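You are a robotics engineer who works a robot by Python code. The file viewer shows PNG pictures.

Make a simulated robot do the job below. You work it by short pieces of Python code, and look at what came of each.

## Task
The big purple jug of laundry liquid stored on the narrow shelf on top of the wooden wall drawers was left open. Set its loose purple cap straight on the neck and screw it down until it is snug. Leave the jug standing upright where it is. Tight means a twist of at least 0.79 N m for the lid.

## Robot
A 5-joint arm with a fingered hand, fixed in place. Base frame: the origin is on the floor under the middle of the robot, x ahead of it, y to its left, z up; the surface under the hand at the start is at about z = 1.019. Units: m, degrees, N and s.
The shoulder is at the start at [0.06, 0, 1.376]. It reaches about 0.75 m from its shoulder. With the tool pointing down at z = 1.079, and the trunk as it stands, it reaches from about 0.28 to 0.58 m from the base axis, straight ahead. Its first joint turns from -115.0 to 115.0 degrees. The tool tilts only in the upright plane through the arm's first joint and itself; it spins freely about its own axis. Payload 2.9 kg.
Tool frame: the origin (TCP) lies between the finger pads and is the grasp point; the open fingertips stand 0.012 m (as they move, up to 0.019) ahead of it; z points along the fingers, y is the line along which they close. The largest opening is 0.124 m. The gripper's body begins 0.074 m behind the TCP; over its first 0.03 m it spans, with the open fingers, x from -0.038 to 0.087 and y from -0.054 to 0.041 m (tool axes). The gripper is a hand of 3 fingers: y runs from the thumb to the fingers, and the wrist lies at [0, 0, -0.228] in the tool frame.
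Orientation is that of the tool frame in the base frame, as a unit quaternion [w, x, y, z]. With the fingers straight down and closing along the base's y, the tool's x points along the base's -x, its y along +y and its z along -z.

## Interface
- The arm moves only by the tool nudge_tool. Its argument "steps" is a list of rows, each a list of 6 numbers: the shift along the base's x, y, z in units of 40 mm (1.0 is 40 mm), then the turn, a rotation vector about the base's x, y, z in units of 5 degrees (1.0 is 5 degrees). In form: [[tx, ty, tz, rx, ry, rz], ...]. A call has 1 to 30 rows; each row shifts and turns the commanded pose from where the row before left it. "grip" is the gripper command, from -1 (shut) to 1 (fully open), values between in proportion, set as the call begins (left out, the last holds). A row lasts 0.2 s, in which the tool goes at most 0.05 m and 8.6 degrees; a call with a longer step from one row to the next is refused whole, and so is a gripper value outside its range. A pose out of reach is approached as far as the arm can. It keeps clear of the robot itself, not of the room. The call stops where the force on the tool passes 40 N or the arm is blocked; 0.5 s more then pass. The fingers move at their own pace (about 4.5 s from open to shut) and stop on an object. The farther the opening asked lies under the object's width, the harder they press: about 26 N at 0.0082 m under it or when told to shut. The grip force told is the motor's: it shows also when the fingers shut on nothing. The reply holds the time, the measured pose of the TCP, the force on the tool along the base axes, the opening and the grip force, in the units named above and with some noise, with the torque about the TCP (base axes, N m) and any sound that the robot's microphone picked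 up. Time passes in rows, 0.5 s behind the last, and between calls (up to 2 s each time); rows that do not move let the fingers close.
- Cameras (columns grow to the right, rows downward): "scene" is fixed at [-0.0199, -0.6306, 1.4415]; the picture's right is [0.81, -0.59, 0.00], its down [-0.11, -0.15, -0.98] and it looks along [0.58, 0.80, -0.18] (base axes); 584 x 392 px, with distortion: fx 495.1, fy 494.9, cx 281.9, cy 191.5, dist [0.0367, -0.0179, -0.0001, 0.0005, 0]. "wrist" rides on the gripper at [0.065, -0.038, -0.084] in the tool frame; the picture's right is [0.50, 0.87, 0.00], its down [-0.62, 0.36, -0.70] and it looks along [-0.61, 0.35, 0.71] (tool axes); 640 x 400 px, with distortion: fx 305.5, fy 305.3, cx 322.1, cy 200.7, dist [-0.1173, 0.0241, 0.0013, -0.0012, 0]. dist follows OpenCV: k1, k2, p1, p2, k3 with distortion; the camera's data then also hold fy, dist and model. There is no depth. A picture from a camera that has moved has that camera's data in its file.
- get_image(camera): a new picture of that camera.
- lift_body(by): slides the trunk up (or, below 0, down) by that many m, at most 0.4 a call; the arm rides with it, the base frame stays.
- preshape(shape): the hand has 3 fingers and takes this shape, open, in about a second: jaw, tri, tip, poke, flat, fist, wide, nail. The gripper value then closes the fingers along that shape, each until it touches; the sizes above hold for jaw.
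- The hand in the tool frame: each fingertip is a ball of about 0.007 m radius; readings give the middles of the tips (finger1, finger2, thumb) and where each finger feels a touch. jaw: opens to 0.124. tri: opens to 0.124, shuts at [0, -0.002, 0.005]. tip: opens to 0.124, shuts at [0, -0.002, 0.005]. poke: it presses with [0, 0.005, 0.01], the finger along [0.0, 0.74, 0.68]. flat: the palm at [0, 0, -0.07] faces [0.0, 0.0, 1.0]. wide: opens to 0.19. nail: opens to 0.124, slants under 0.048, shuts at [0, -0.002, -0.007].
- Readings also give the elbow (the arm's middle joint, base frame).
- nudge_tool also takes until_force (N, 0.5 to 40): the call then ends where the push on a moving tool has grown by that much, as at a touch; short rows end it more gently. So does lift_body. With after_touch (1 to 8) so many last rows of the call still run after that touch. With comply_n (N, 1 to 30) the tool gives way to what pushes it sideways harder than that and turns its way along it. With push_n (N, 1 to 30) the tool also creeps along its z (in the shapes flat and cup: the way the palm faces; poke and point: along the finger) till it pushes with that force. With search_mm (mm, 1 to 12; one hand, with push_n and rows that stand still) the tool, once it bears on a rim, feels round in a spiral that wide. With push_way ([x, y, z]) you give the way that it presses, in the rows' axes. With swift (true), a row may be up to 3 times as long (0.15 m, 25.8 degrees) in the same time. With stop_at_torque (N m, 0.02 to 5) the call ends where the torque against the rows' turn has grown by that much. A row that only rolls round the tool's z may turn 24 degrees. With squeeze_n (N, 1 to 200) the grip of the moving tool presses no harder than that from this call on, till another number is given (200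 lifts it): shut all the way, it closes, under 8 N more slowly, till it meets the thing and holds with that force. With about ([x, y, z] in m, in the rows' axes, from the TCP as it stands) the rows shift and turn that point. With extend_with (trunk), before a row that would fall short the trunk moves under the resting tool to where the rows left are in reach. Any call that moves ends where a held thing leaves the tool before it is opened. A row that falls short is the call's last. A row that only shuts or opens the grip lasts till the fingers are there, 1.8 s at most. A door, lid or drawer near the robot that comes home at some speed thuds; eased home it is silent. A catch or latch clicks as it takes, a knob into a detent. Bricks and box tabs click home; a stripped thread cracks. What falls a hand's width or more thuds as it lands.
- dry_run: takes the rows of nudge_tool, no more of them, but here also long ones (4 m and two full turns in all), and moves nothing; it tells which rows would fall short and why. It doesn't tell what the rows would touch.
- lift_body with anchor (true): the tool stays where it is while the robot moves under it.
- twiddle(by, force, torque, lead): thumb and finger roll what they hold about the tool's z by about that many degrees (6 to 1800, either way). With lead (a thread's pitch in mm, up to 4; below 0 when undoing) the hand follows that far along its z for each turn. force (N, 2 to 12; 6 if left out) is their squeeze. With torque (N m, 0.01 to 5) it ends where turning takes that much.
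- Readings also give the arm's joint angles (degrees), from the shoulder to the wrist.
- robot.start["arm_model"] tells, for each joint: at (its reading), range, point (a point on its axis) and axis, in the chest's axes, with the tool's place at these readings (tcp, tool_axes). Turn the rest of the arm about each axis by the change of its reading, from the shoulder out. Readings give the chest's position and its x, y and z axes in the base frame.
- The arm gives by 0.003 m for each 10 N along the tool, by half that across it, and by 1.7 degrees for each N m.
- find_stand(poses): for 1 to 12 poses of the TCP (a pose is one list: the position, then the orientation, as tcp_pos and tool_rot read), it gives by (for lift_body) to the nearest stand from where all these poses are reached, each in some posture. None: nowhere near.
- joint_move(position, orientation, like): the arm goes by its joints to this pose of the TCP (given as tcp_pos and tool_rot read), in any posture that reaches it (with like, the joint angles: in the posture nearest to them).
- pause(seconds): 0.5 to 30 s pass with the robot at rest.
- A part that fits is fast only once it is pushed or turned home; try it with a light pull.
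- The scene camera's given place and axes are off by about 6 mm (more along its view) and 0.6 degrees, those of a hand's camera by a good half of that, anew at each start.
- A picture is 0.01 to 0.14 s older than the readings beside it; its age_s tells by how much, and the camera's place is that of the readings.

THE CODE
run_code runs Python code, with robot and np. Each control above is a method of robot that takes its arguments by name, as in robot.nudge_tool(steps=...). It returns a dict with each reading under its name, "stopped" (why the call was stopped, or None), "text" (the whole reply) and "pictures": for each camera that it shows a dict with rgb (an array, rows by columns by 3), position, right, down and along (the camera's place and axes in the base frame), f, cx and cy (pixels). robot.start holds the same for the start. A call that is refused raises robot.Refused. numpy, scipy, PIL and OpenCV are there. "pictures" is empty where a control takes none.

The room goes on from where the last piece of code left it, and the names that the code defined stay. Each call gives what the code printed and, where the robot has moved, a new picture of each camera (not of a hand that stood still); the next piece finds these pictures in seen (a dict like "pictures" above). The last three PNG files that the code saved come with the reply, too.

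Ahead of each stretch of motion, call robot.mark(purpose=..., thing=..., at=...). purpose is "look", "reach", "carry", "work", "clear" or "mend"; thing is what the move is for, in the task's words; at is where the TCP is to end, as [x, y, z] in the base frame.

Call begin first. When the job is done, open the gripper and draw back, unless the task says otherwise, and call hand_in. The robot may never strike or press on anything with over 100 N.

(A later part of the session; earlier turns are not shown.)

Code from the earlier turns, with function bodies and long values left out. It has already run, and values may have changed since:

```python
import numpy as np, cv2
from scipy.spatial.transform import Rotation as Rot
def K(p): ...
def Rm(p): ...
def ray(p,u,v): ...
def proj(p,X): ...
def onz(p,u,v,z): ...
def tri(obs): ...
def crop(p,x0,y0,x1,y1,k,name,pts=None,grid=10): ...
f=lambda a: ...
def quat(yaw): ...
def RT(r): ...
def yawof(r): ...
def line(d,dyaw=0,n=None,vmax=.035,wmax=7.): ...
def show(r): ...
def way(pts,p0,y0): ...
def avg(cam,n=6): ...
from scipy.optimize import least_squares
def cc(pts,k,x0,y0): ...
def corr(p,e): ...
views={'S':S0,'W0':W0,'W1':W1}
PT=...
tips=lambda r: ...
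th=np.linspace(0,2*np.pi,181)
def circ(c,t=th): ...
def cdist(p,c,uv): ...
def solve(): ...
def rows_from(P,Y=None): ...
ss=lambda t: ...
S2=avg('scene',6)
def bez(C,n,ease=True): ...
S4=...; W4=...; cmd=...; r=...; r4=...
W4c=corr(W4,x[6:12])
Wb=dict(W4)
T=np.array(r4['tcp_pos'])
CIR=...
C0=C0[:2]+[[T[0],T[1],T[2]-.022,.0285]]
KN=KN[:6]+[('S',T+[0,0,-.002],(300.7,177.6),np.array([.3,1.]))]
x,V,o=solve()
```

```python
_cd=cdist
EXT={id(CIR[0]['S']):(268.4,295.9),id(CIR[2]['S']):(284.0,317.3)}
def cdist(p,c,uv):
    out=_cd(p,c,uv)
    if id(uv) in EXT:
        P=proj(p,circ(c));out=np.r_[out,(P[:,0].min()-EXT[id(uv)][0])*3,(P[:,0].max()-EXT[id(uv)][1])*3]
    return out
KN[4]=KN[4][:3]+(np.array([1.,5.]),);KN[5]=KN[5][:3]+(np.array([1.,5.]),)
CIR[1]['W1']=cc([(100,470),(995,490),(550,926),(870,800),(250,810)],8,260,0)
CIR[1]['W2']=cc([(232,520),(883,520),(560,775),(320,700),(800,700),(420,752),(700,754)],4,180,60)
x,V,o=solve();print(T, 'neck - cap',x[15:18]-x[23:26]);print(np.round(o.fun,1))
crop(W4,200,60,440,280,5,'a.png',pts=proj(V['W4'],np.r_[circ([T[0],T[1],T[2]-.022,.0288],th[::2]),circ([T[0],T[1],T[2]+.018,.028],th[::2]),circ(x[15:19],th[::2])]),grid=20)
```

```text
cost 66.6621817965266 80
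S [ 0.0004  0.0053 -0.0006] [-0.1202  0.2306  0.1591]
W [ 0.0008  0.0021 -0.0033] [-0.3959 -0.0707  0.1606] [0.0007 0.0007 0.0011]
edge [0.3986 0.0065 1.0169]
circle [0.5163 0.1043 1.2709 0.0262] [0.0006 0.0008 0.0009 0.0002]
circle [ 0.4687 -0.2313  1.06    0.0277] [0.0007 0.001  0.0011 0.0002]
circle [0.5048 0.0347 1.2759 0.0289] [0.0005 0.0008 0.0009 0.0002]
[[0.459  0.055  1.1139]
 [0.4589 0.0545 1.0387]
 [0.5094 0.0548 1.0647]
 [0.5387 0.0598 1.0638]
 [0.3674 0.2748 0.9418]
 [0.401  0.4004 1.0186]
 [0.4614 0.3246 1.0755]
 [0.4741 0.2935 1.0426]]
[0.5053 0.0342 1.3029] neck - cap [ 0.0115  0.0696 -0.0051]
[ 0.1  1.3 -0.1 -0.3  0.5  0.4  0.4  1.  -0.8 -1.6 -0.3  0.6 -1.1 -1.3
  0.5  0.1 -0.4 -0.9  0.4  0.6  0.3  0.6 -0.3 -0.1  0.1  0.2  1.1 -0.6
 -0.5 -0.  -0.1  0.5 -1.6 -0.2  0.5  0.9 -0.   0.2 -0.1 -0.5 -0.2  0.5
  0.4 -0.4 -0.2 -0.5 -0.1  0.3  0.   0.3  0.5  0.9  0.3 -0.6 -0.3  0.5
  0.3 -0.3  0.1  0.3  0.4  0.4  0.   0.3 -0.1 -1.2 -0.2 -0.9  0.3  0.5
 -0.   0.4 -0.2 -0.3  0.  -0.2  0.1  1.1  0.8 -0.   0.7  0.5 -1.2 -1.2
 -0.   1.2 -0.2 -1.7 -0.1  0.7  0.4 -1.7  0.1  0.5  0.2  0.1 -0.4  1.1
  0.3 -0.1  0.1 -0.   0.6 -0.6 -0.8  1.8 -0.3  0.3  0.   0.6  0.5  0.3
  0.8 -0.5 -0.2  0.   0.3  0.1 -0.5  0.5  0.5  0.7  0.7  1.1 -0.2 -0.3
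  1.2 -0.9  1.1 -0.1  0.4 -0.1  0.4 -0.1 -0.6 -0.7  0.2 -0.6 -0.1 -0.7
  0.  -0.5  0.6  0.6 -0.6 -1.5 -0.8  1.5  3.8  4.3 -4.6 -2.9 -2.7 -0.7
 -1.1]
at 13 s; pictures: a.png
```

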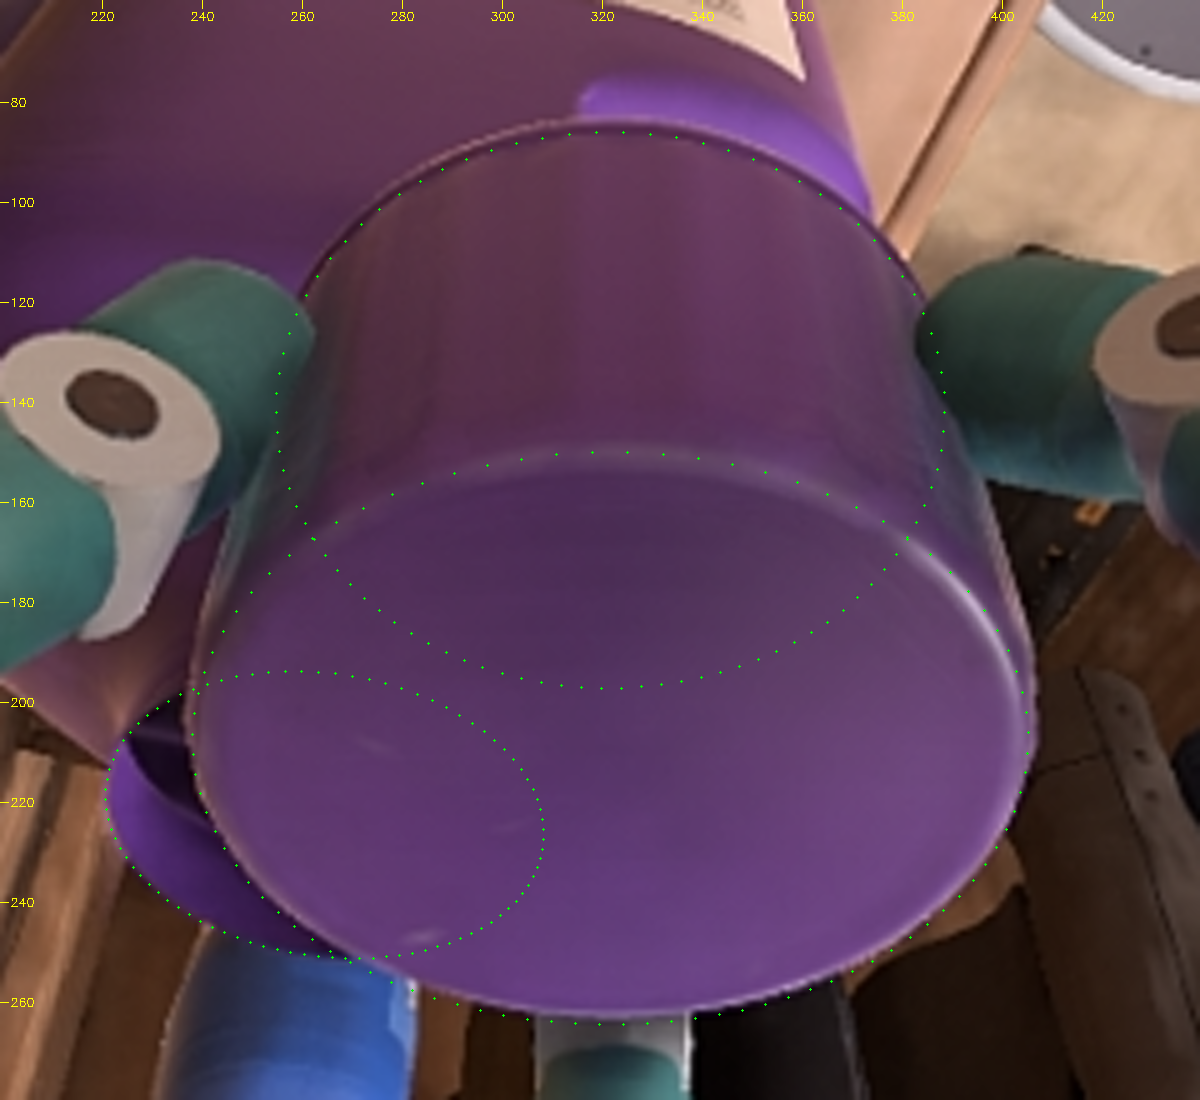

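```python
NECK=x[15:19].copy()
tgt=np.array([.517,.1052,1.298])
t=np.linspace(0,1,6)
P=cmd+np.c_[ss(t),ss(t),ss(t)**2]*(tgt-cmd)
robot.mark(purpose='carry',thing='purple cap',at=[.516,.104,1.285])
r=robot.nudge_tool(steps=rows_from(P,80+10*ss(t)));show(r);cmd=tgt;r5=r
W5=avg('wrist',6);S5=avg('scene',8)
T=np.array(r['tcp_pos'])
crop(S5,240,140,330,215,13,'a.png',pts=proj(V['S'],np.r_[circ([T[0],T[1],T[2]-.022,.0288],th[::4]),circ(NECK,th[::4])]))
crop(W5,220,30,420,160,6,'b.png',pts=proj(corr(W5,x[6:12]),circ(NECK,th[::2])),grid=20)
```

```text
t: 14.4
tcp_pos: [0.5136, 0.1059, 1.2976]
tool_rot: [0.002, 0.71, -0.705, -0.001]
contact_force: [-2.8, -1.1, -0.3]
moment: [-0.02, -0.05, 0.15]
opening: 0.0515
gripper_force: 26.3
shape: jaw
fingertips: [[0.0284, 0.0161, 0.0043], [-0.0288, 0.0168, 0.0038], [0.0001, -0.0316, 0.0044]]
touch: [[0.025, 0.0138, 0.004], [-0.0263, 0.0144, 0.004], [-0.0002, -0.0283, 0.0041]]
joint angles: [-12.9, 47.4, 0.0, 57.1, 0.0, 75.7, -167.5]
elbow: [0.291, 0.0525, 1.5513]
joints allow a turn about the tool's z of: [340.0, 0.0]
trunk travel left (down, up): [-0.917, 0.073]
chest position: [0.0004, 0.0021, 1.3753]
chest axes: [[1.0, 0.0001, -0.0003], [-0.0001, 1.0, -0.0013], [0.0003, 0.0013, 1.0]]
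stopped None yaw 90.4 z axis [-0.0042 -0.0014 -1.    ]
at 15 s; pictures: scene, wrist, a.png, b.png
```

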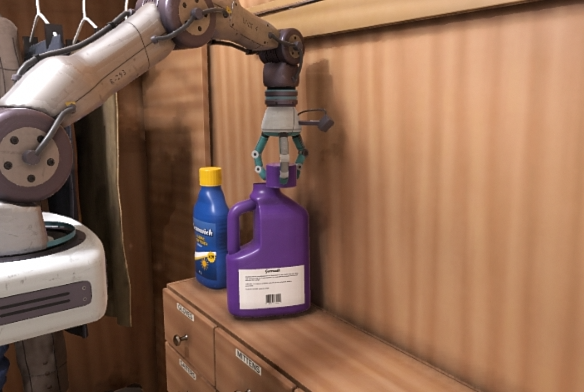

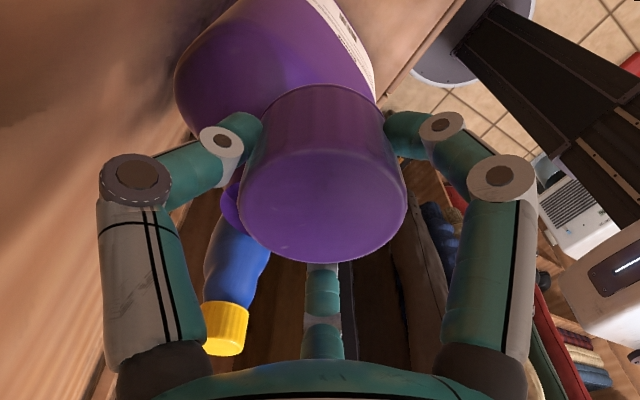

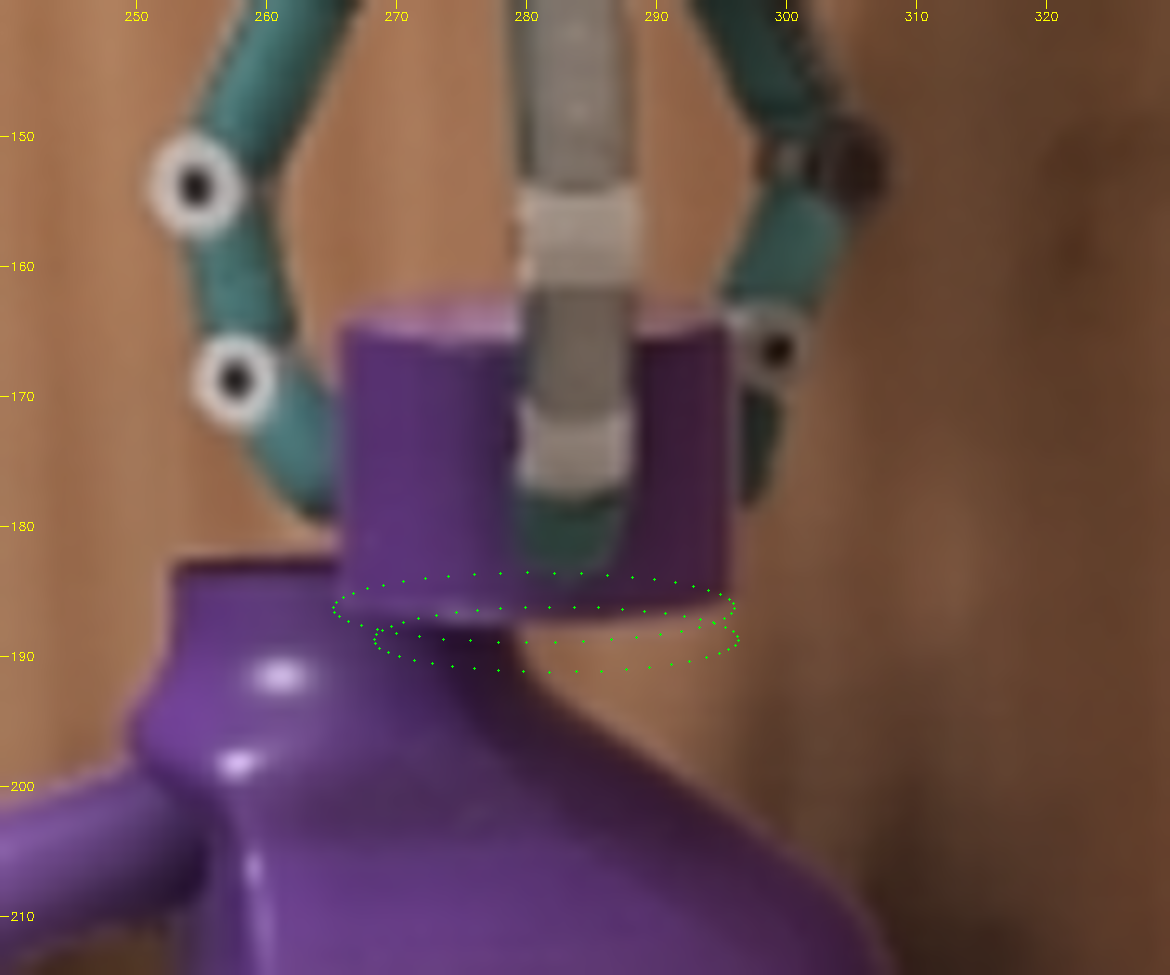

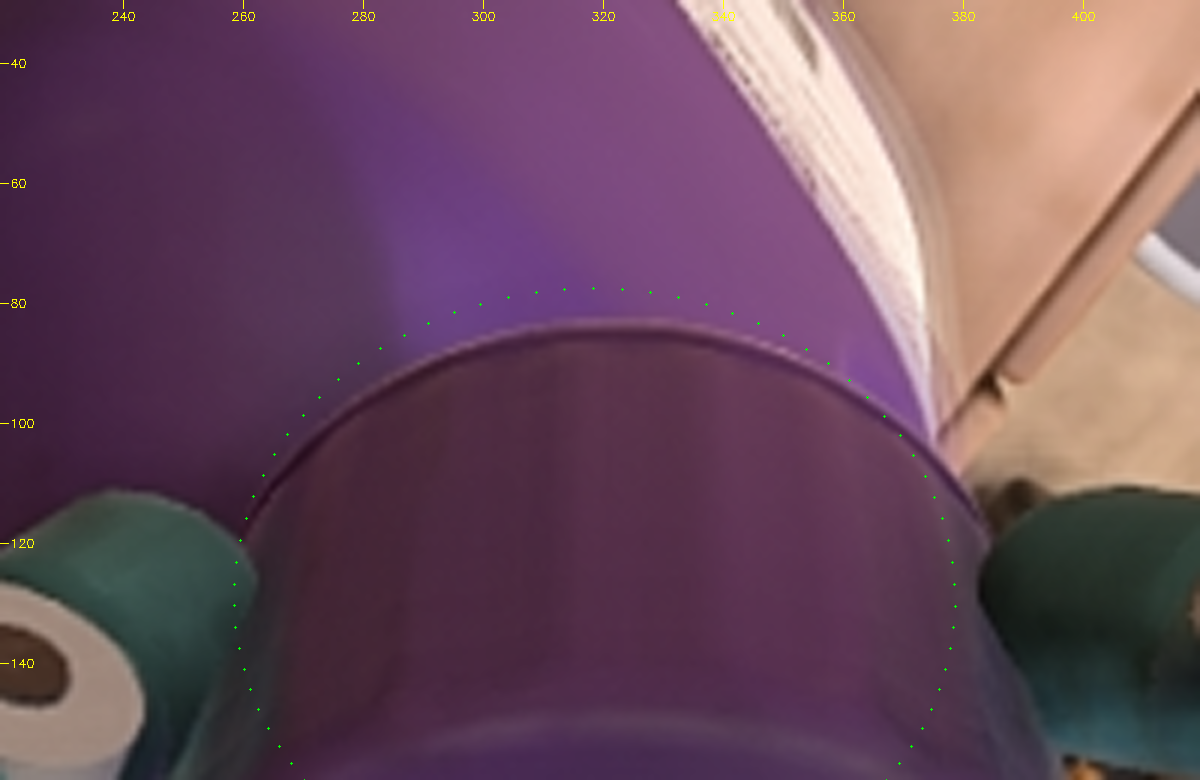

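```python
S5=avg('scene',8);W5=avg('wrist',8)
crop(S5,190,150,335,330,7,'a.png')
Wb=dict(W5);Wb['rgb']=(255*(W5['rgb']/255.)**.6).astype(np.uint8)
crop(Wb,160,0,420,270,5,'b.png',grid=20)
crop(S5,230,255,315,325,14,'c.png')
```

```text
at 15 s; pictures: a.png, b.png, c.png
```

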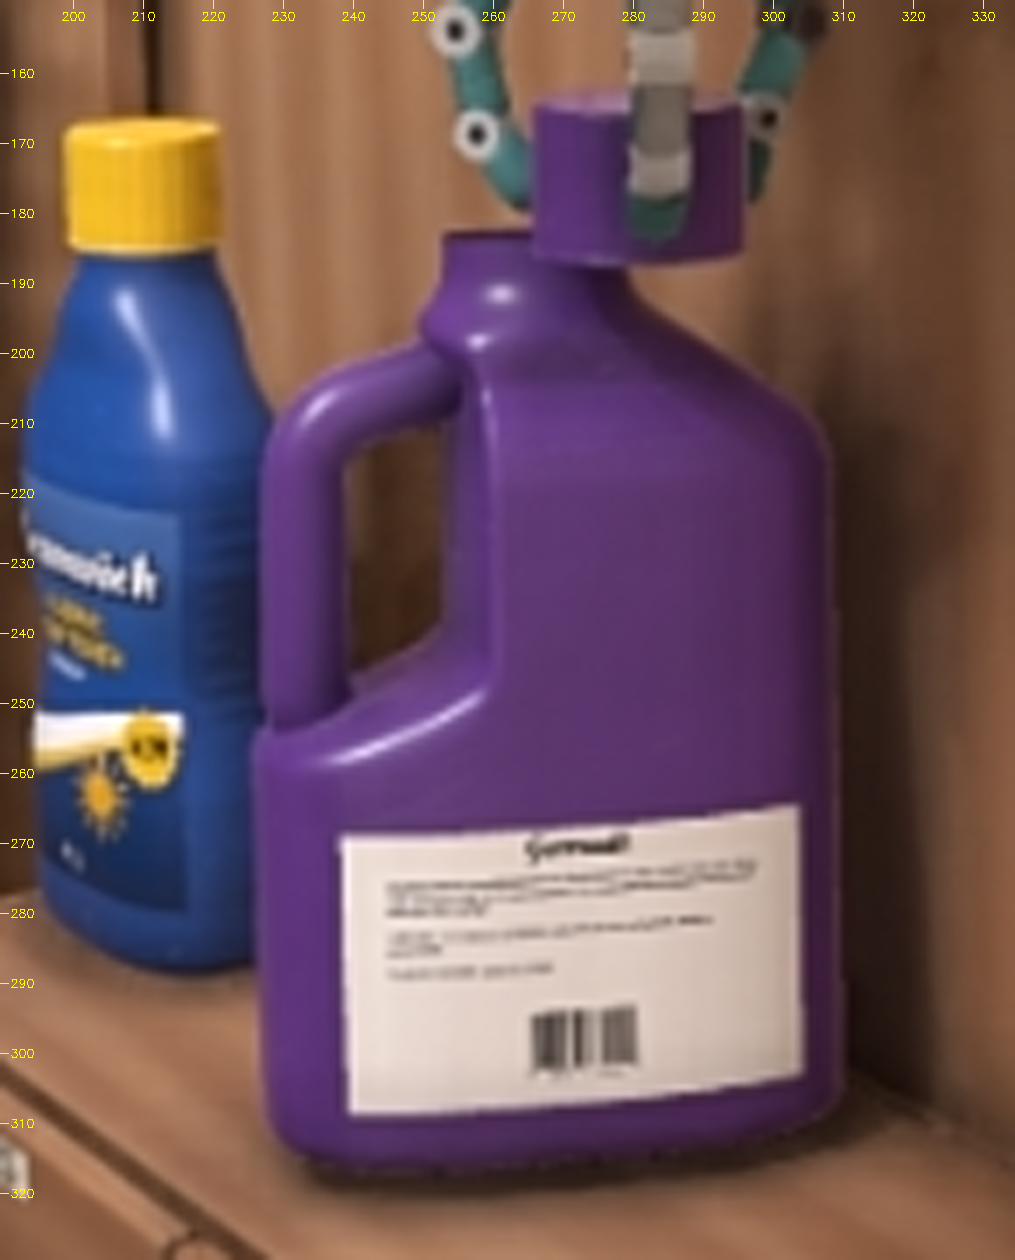

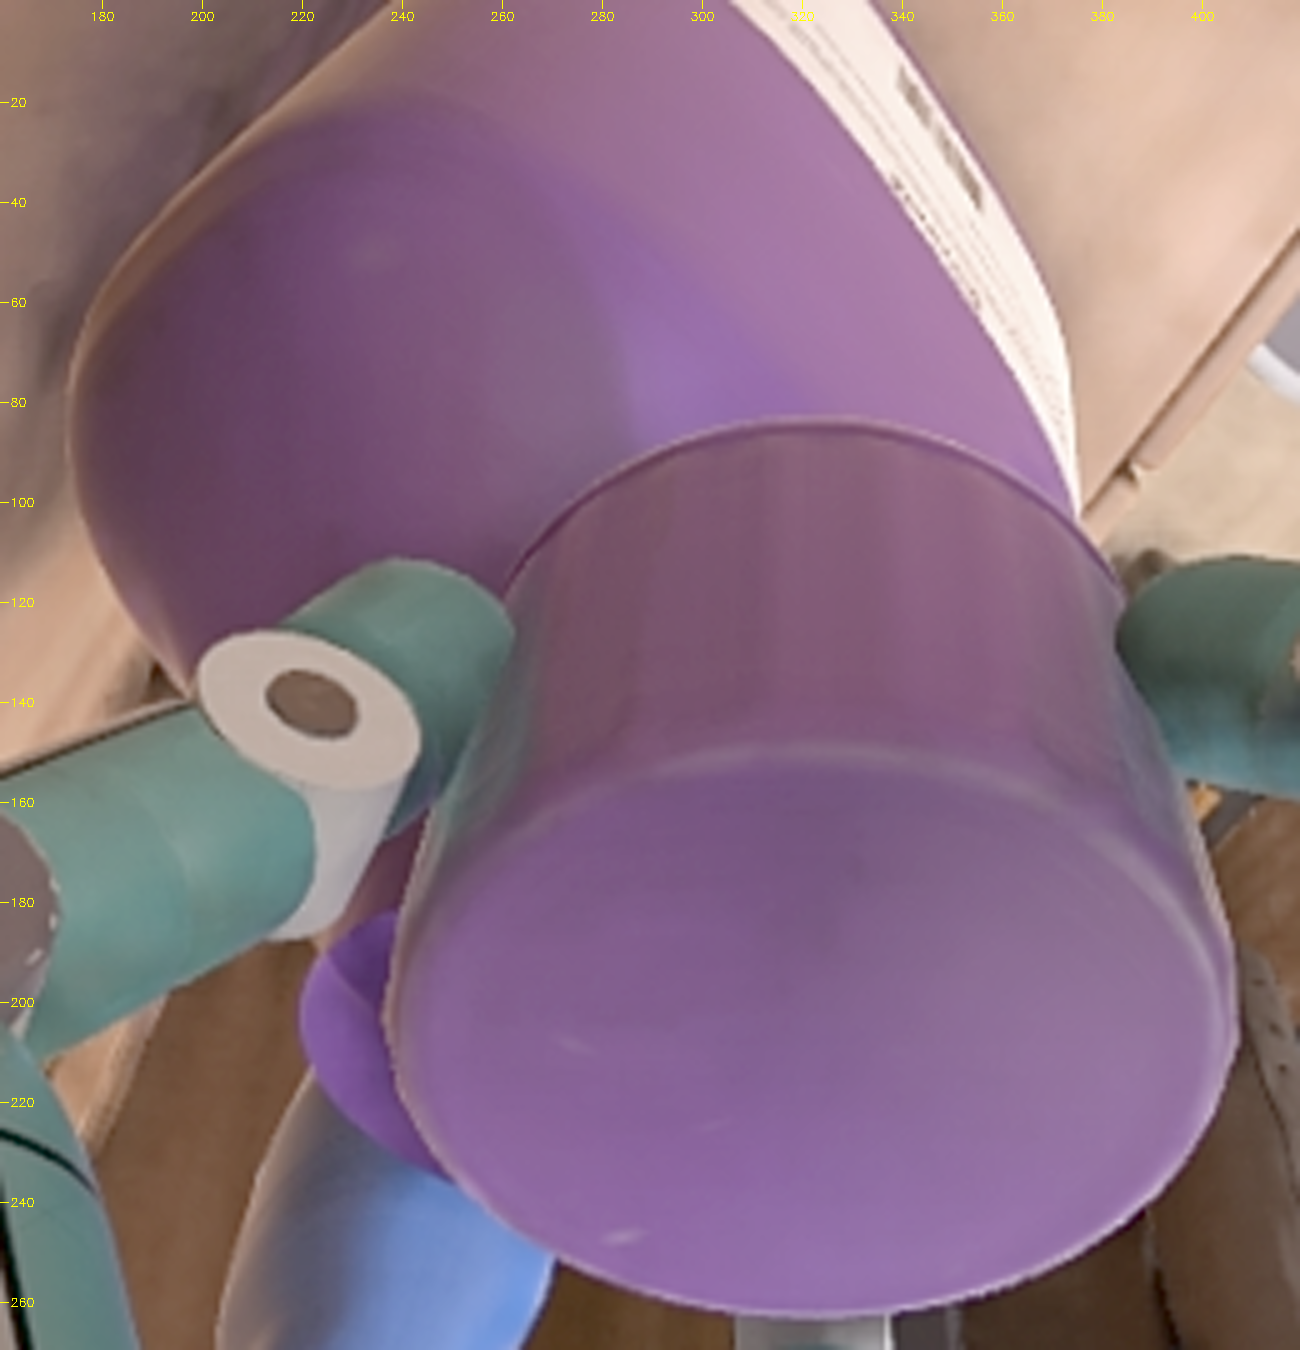

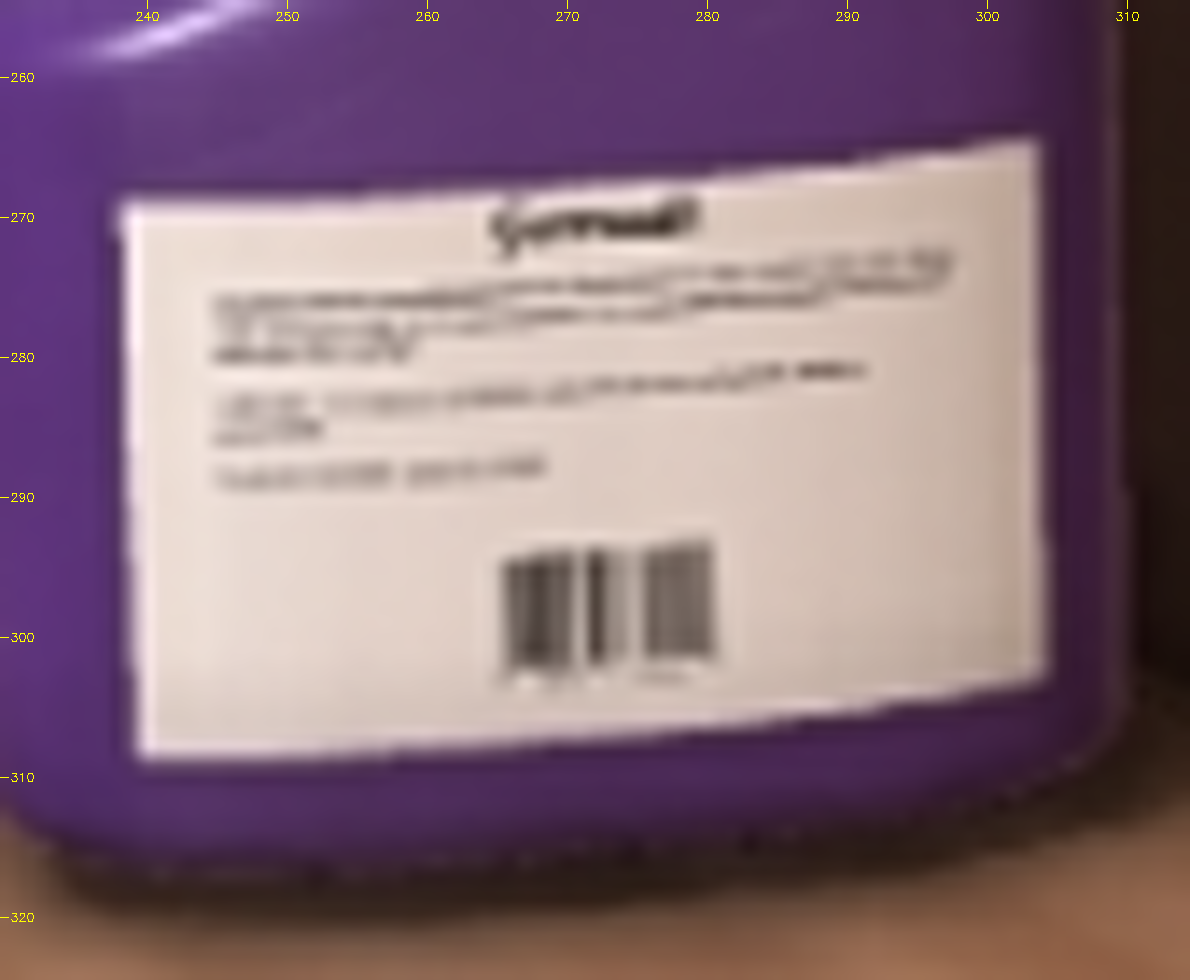

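```python
M=x[-24:].reshape(-1,3)[:4].copy()
TR=onz(V['W4'],*cc([(92,303)],8,210,15)[0],M[0,2]);BR=onz(V['W4'],*cc([(232,117)],8,210,15)[0],M[1,2]);print(TR,BR)
M=np.r_[M,[TR],[[TR[0],TR[1],M[1,2]]]]
EW=x[6:12].copy();SC=V['S'];ZS=1.017
B0=np.array([NECK[0],NECK[1],ZS])
def xf(e,X): return Rot.from_rotvec([e[3],e[4],0]).apply(Rot.from_euler('z',e[5]).apply(np.array(X)-B0))+B0+e[:3]
def pdist(P,uv):
    a=P[:-1];d=P[1:]-a;out=[]
    for q in uv:
        w=np.array(q)-a;t=np.clip((w*d).sum(1)/(d*d).sum(1),0,1);e=w-t[:,None]*d;D=np.linalg.norm(e,axis=1);i=D.argmin()
        out.append(D[i]*np.sign(d[i,0]*w[i,1]-d[i,1]*w[i,0]))
    return np.array(out)
uvS=np.array(cc([(118,200),(137,760),(502,558),(713,540),(1040,140),(1047,680)],14,230,255))
W5c=corr(W5,EW)
rimW=cc([(300,1010),(325,952),(395,910),(320,1075),(380,1140),(450,1183)],5,160,0)
bcW=np.array(cc([(981,214),(898,82)],5,160,0))
def res(e):
    Pn=proj(SC,xf(e,circ(NECK)));i=Pn[:,0].argmin()
    return np.r_[(proj(SC,xf(e,M))-uvS).ravel()/.4,(Pn[i]-[252.7,183.4])/.4,pdist(proj(W5c,xf(e,circ(NECK))),rimW)/.8,(proj(W5c,xf(e,M[2:4]))-bcW).ravel()/1.]
o=least_squares(res,[0,.03,0,-.1,0,-.5],x_scale=.01);e5=o.x
print(np.round(o.fun,1));print('shift',e5[:3],'tilt/yaw',np.degrees(e5[3:]));print('neck',xf(e5,NECK[:3]),'base',xf(e5,B0),'tcp',r5['tcp_pos'])
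print('label dir at start',np.degrees(np.arctan2(*(M[4]-M[0])[1::-1])))
rim=xf(e5,circ(NECK));dd=np.linalg.norm(rim[:,:2]-np.array(r5['tcp_pos'])[:2],axis=1);print('nearest rim',rim[dd.argmin()],dd.min())
print(tips(r5))
```

```text
[0.5846 0.0758 1.1139] [0.5847 0.0759 1.0387]
[-0.   1.1 -0.7 -0.8  0.1 -0.9  0.8  0.1 -0.5  0.1  0.1 -1.1 -0.1  0.8
  0.1  0.1 -0.2 -0.5 -0.2  1.   0.6  0.3  0.   0.1]
shift [-0.01    0.0312  0.0037] tilt/yaw [ -5.2543   2.3741 -33.6119]
neck [0.5169 0.1588 1.2732] base [0.5064 0.1355 1.0207] tcp [0.5136, 0.1059, 1.2976]
label dir at start 9.415175737842587
nearest rim [0.5153 0.1327 1.2757] 0.026897809785580748
[[0.4977 0.0774 1.2934]
 [0.4966 0.1346 1.2938]
 [0.5452 0.106  1.2931]]
at 15 s; pictures: none, as the robot has not moved
```

```python
g=robot.get_image(camera='scene');print(g['text'],[k for k in g])
A=dict(S2);im=S2['rgb'].astype(float);reg=im[150:184,255:310];A['rgb']=np.clip((im-reg.mean((0,1)))*5+128,0,255).astype(np.uint8)
crop(A,245,155,320,210,12,'a.png')
crop(S5,215,0,345,100,10,'b.png',pts=proj(SC,[np.array(r5['tcp_pos'])+RT(r5).apply([0,0,-.228]),[.515,.106,1.588],[.524,.106,1.591],[.506,.106,1.586]]))
crop(W4,190,0,290,70,10,'c.png')
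for uv in [(228.5,30),(230,15),(235,20),(236,10)]: print(uv,onz(V['W4'],*uv,ZS))
```

```text
taken ['stopped', 'text', 'taken', 'pictures']
(228.5, 30) [0.5988 0.0874 1.017 ]
(230, 15) [0.5999 0.0708 1.017 ]
(235, 20) [0.5936 0.0744 1.017 ]
(236, 10) [0.5945 0.0636 1.017 ]
at 15 s; pictures: a.png, b.png, c.png
```

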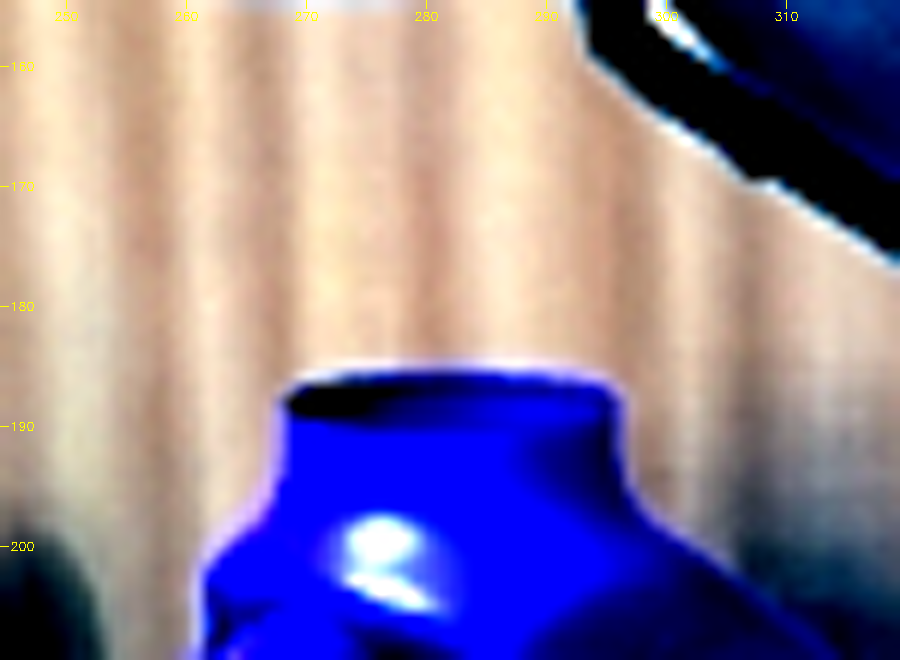

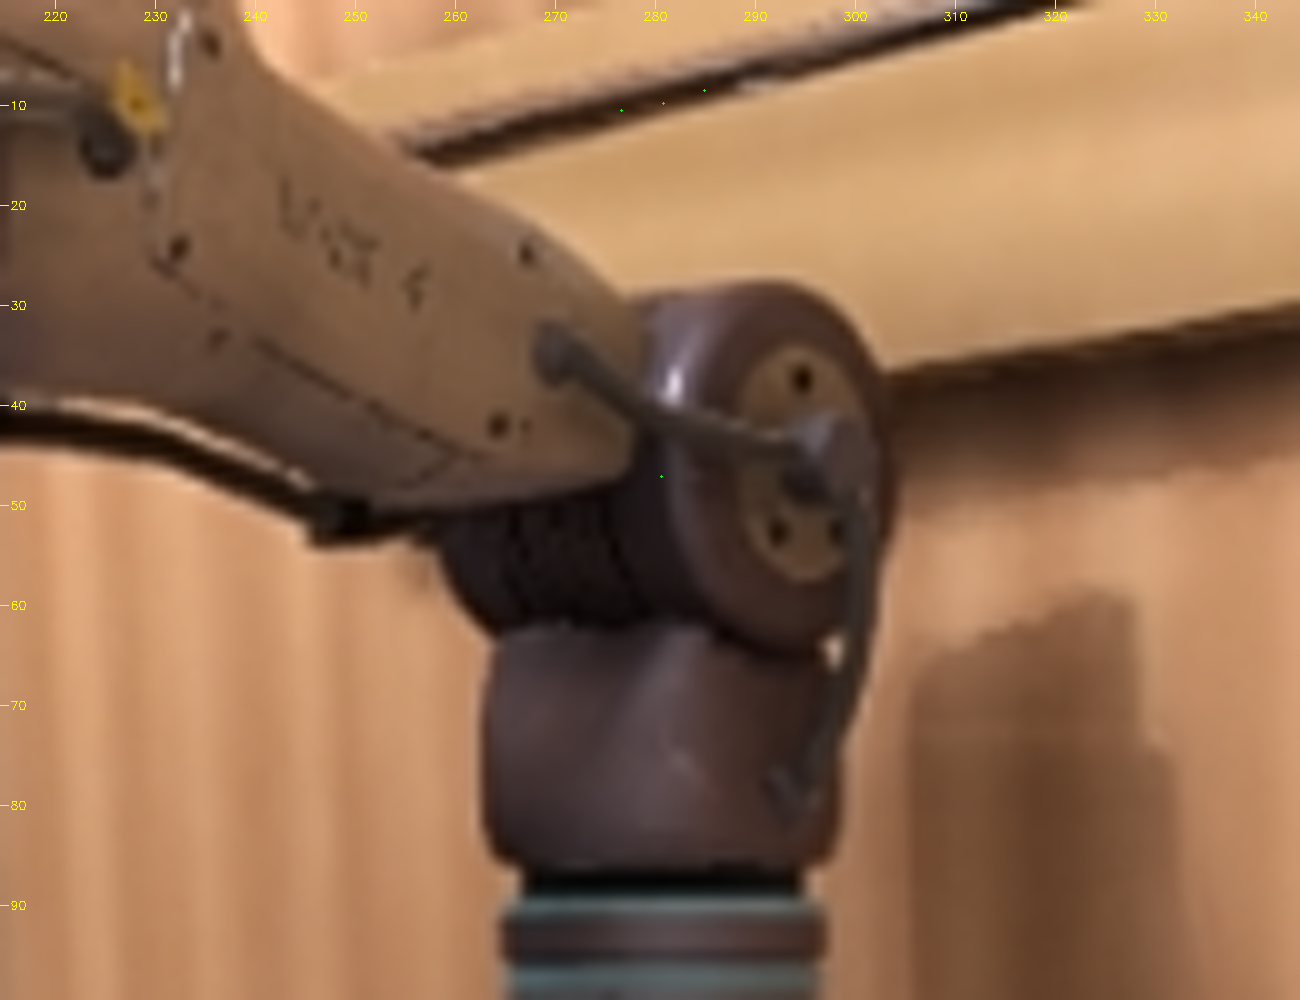

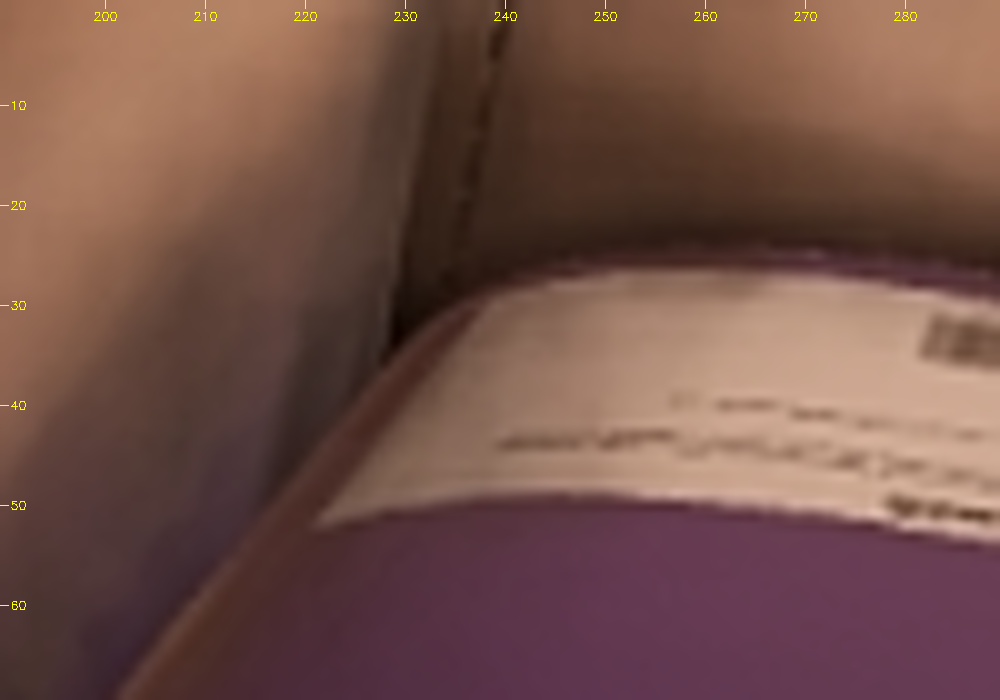

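```python
tgt=cmd+[-.002,-.040,0]
robot.mark(purpose='mend',thing='purple jug',at=list(tgt))
r=robot.nudge_tool(steps=line(tgt-cmd,0,n=14));show(r);cmd=tgt;r6=r
S6=avg('scene',8);W6=avg('wrist',8)
crop(S6,200,150,345,335,7,'a.png')
def bright(W): 
    Wb=dict(W);Wb['rgb']=(255*(W['rgb']/255.)**.6).astype(np.uint8);return Wb
crop(bright(W6),160,0,420,270,5,'b.png',grid=20)
crop(S6,235,255,325,330,14,'c.png')
```

```text
t: 18.0
tcp_pos: [0.5144, 0.0641, 1.2981]
tool_rot: [0.002, 0.708, -0.706, 0.0]
contact_force: [0.2, 0.2, 0.1]
moment: [-0.02, -0.03, 0.0]
opening: 0.0515
gripper_force: 26.1
shape: jaw
fingertips: [[0.0284, 0.0161, 0.0043], [-0.0288, 0.0168, 0.0038], [0.0001, -0.0316, 0.0044]]
touch: [[0.0244, 0.0146, 0.0041], [-0.0249, 0.0145, 0.0046], [0.0002, -0.0283, 0.0034]]
joint angles: [-7.9, 45.0, 0.0, 61.6, 0.0, 73.6, -172.2]
elbow: [0.2888, 0.0335, 1.5609]
joints allow a turn about the tool's z of: [340.0, 0.0]
trunk travel left (down, up): [-0.917, 0.073]
chest position: [-0.0001, 0.001, 1.3764]
chest axes: [[1.0, 0.0, -0.0011], [0.0, 1.0, -0.0014], [0.0011, 0.0014, 1.0]]
stopped None yaw 90.2 z axis [-0.0028 -0.0028 -1.    ]
at 18 s; pictures: scene, wrist, a.png, b.png, c.png
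```

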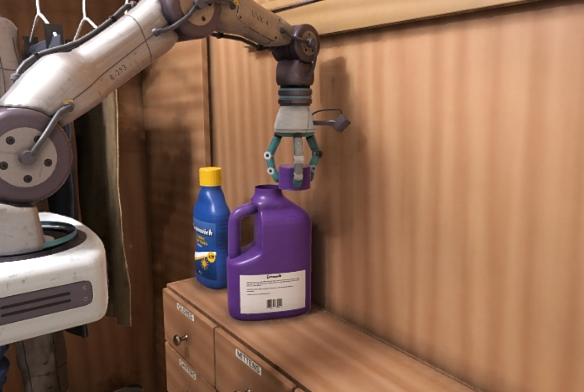

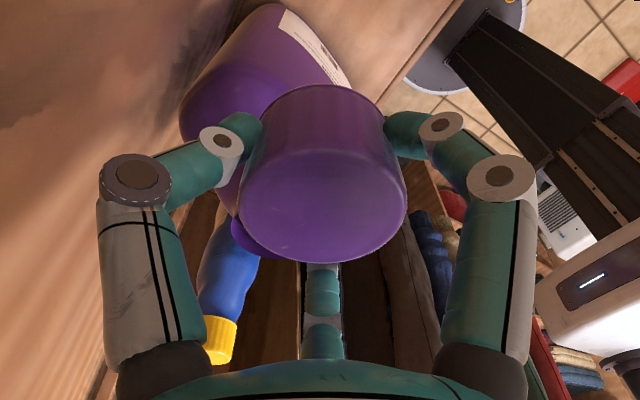

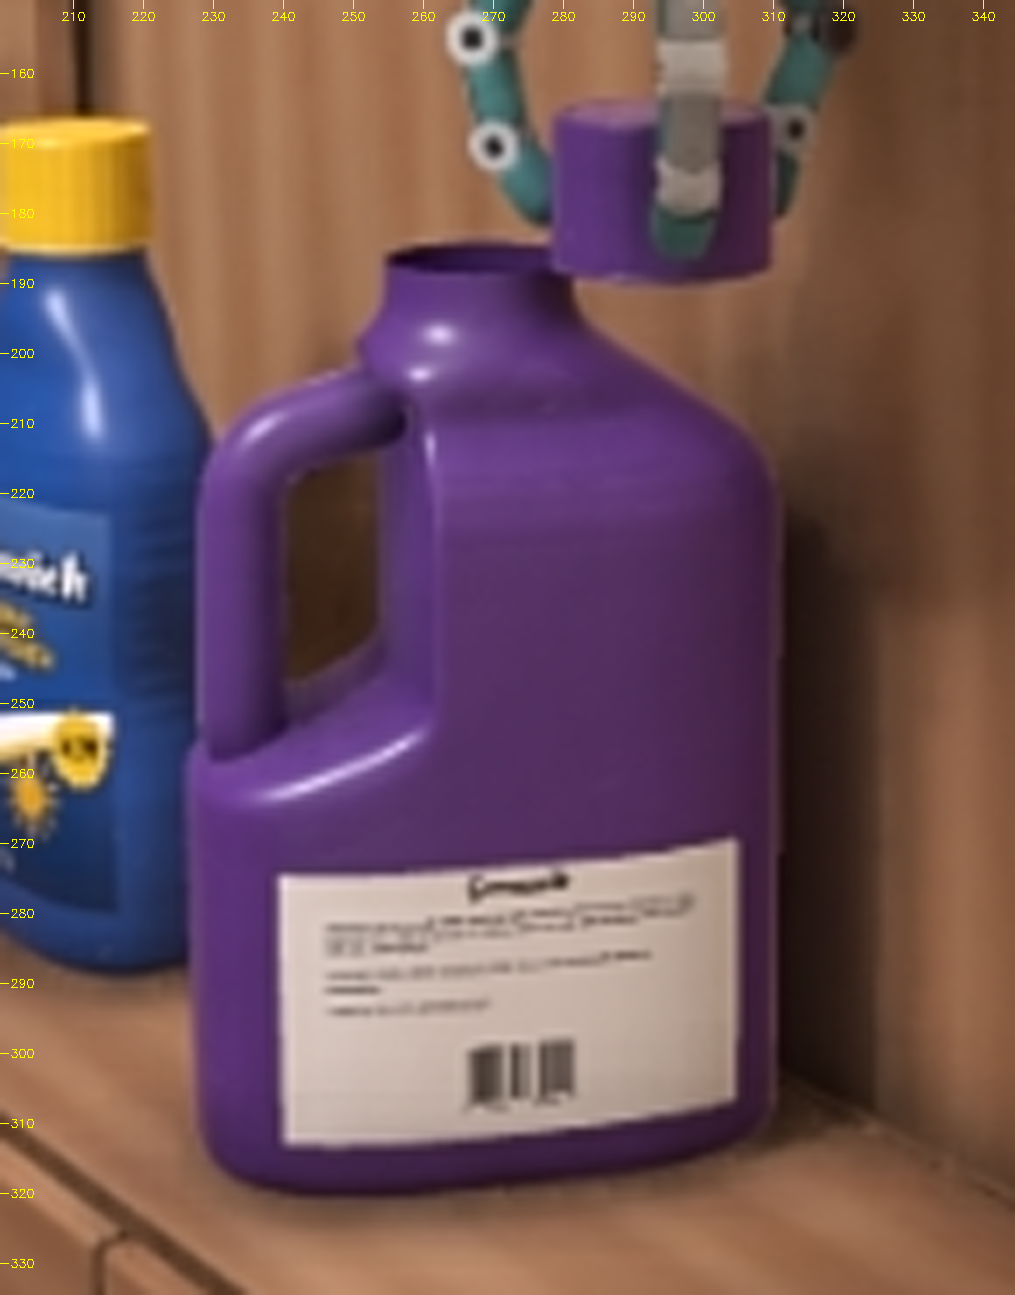

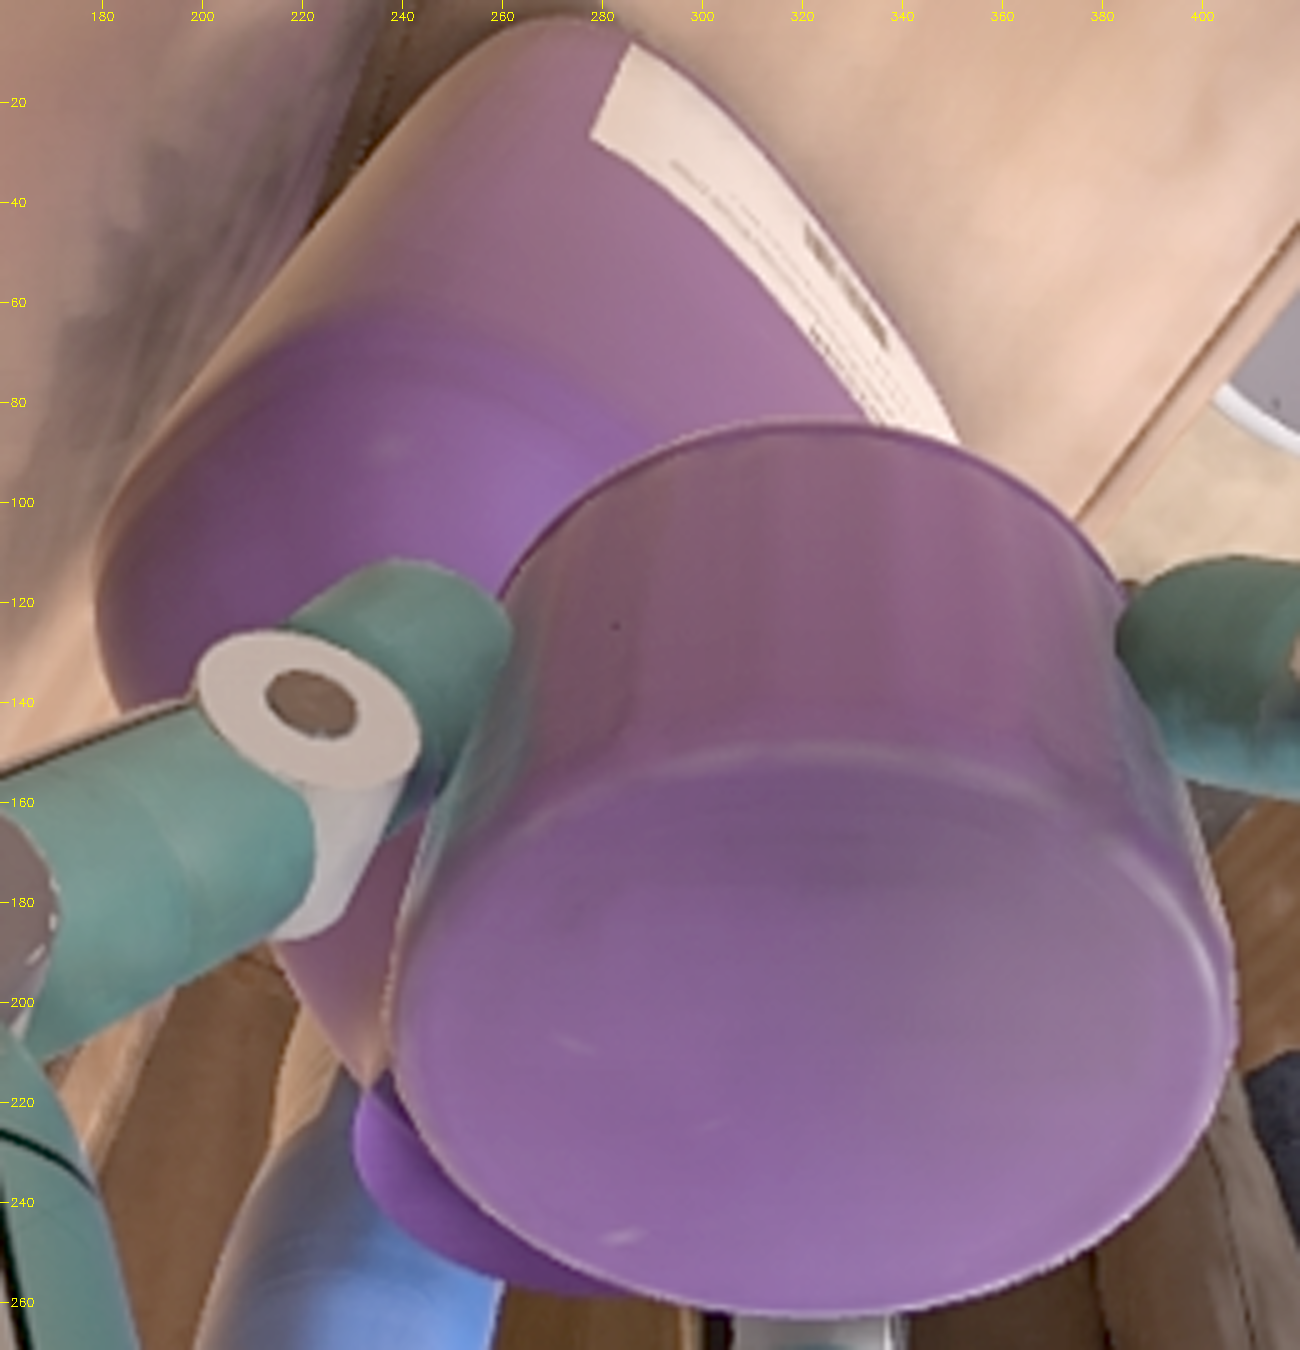

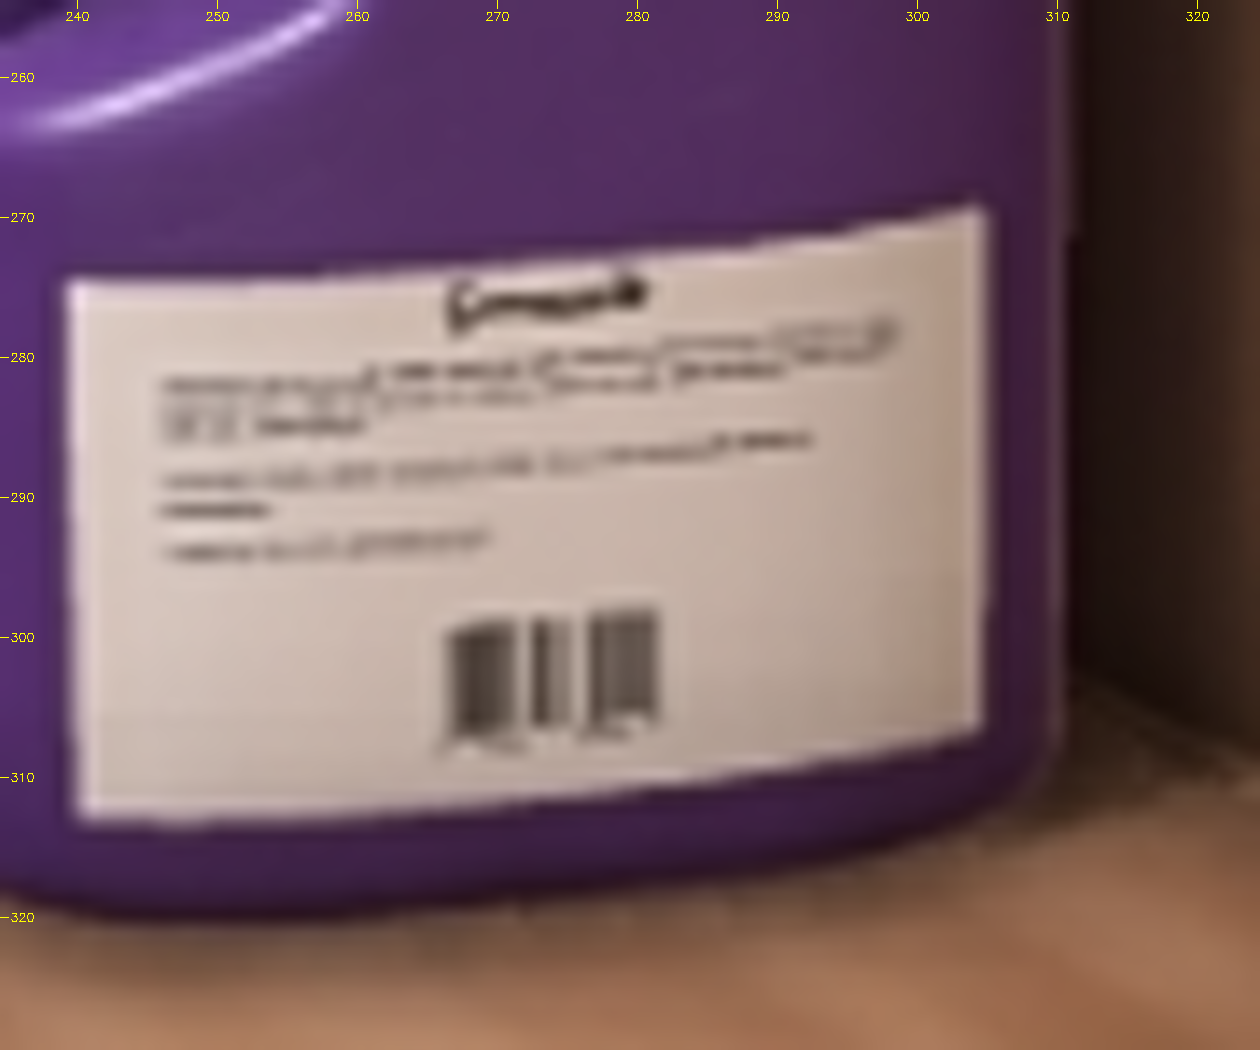

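```python
uvS=np.array(cc([(64,279),(76,822),(446,626),(659,605),(988,202),(984,728)],14,235,255))
W6c=corr(W6,EW)
rimW=cc([(353,1140),(385,1072),(372,1195),(430,1250),(503,1281),(600,1297)],5,160,0)
bcW=np.array(cc([(886,355),(803,235),(589,135),(632,42)],5,160,0))
def res(q):
    e=np.array([q[0],q[1],0,0,0,q[2]])
    Pn=proj(SC,xf(e,circ(NECK)));i=Pn[:,0].argmin()
    return np.r_[(proj(SC,xf(e,M))-uvS).ravel()/.4,(Pn[i]-[254.4,186.5])/.4,pdist(proj(W6c,xf(e,circ(NECK))),rimW)/.8,(proj(W6c,xf(e,M[2:6]))-bcW).ravel()/1.]
o=least_squares(res,[0,.03,-.5],x_scale=.01);q=o.x;e6=np.array([q[0],q[1],0,0,0,q[2]])
print(np.round(o.fun,1));print('shift',q[:2],'yaw',np.degrees(q[2]));N6=xf(e6,NECK[:3]);print('neck',N6)
for xb in (.58,.585,.59):
    o_,d=ray(SC,252,25);B=o_+d*(xb-o_[0])/d[0]
    o_,d=ray(SC,223.3,22.5);E=o_+d*(B[1]-o_[1])/d[1]
    o_,d=ray(SC,280,7.7);E2=o_+d*(E[0]-o_[0])/d[0]
    o_,d=ray(SC,243,45.5);L=o_+d*(xb-o_[0])/d[0]
    o_,d=ray(SC,249,47.3);L2=o_+d*(L[1]-o_[1])/d[1]
    print(xb,E,E2,L2)
```

```text
[-0.7  2.  -1.3  0.5 -0.6  0.3 -0.4  1.2 -1.4  1.2 -1.3 -0.3 -1.4  1.3
 -0.9 -1.9 -0.4  0.4  0.7  1.8  1.  -1.2 -0.   0.2 -1.1  0.2 -1.5 -0.8]
shift [-0.0117  0.0314] yaw -31.363159584516794
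neck [0.5046 0.1357 1.2709]
0.58 [0.5102 0.3001 1.5892] [0.5102 0.1016 1.5904] [0.5956 0.3378 1.5483]
0.585 [0.5146 0.3078 1.5905] [0.5146 0.1077 1.5917] [0.6007 0.3459 1.5492]
0.59 [0.5191 0.3156 1.5917] [0.5191 0.1138 1.593 ] [0.6059 0.354  1.5501]
at 18 s; pictures: none, as the robot has not moved
```

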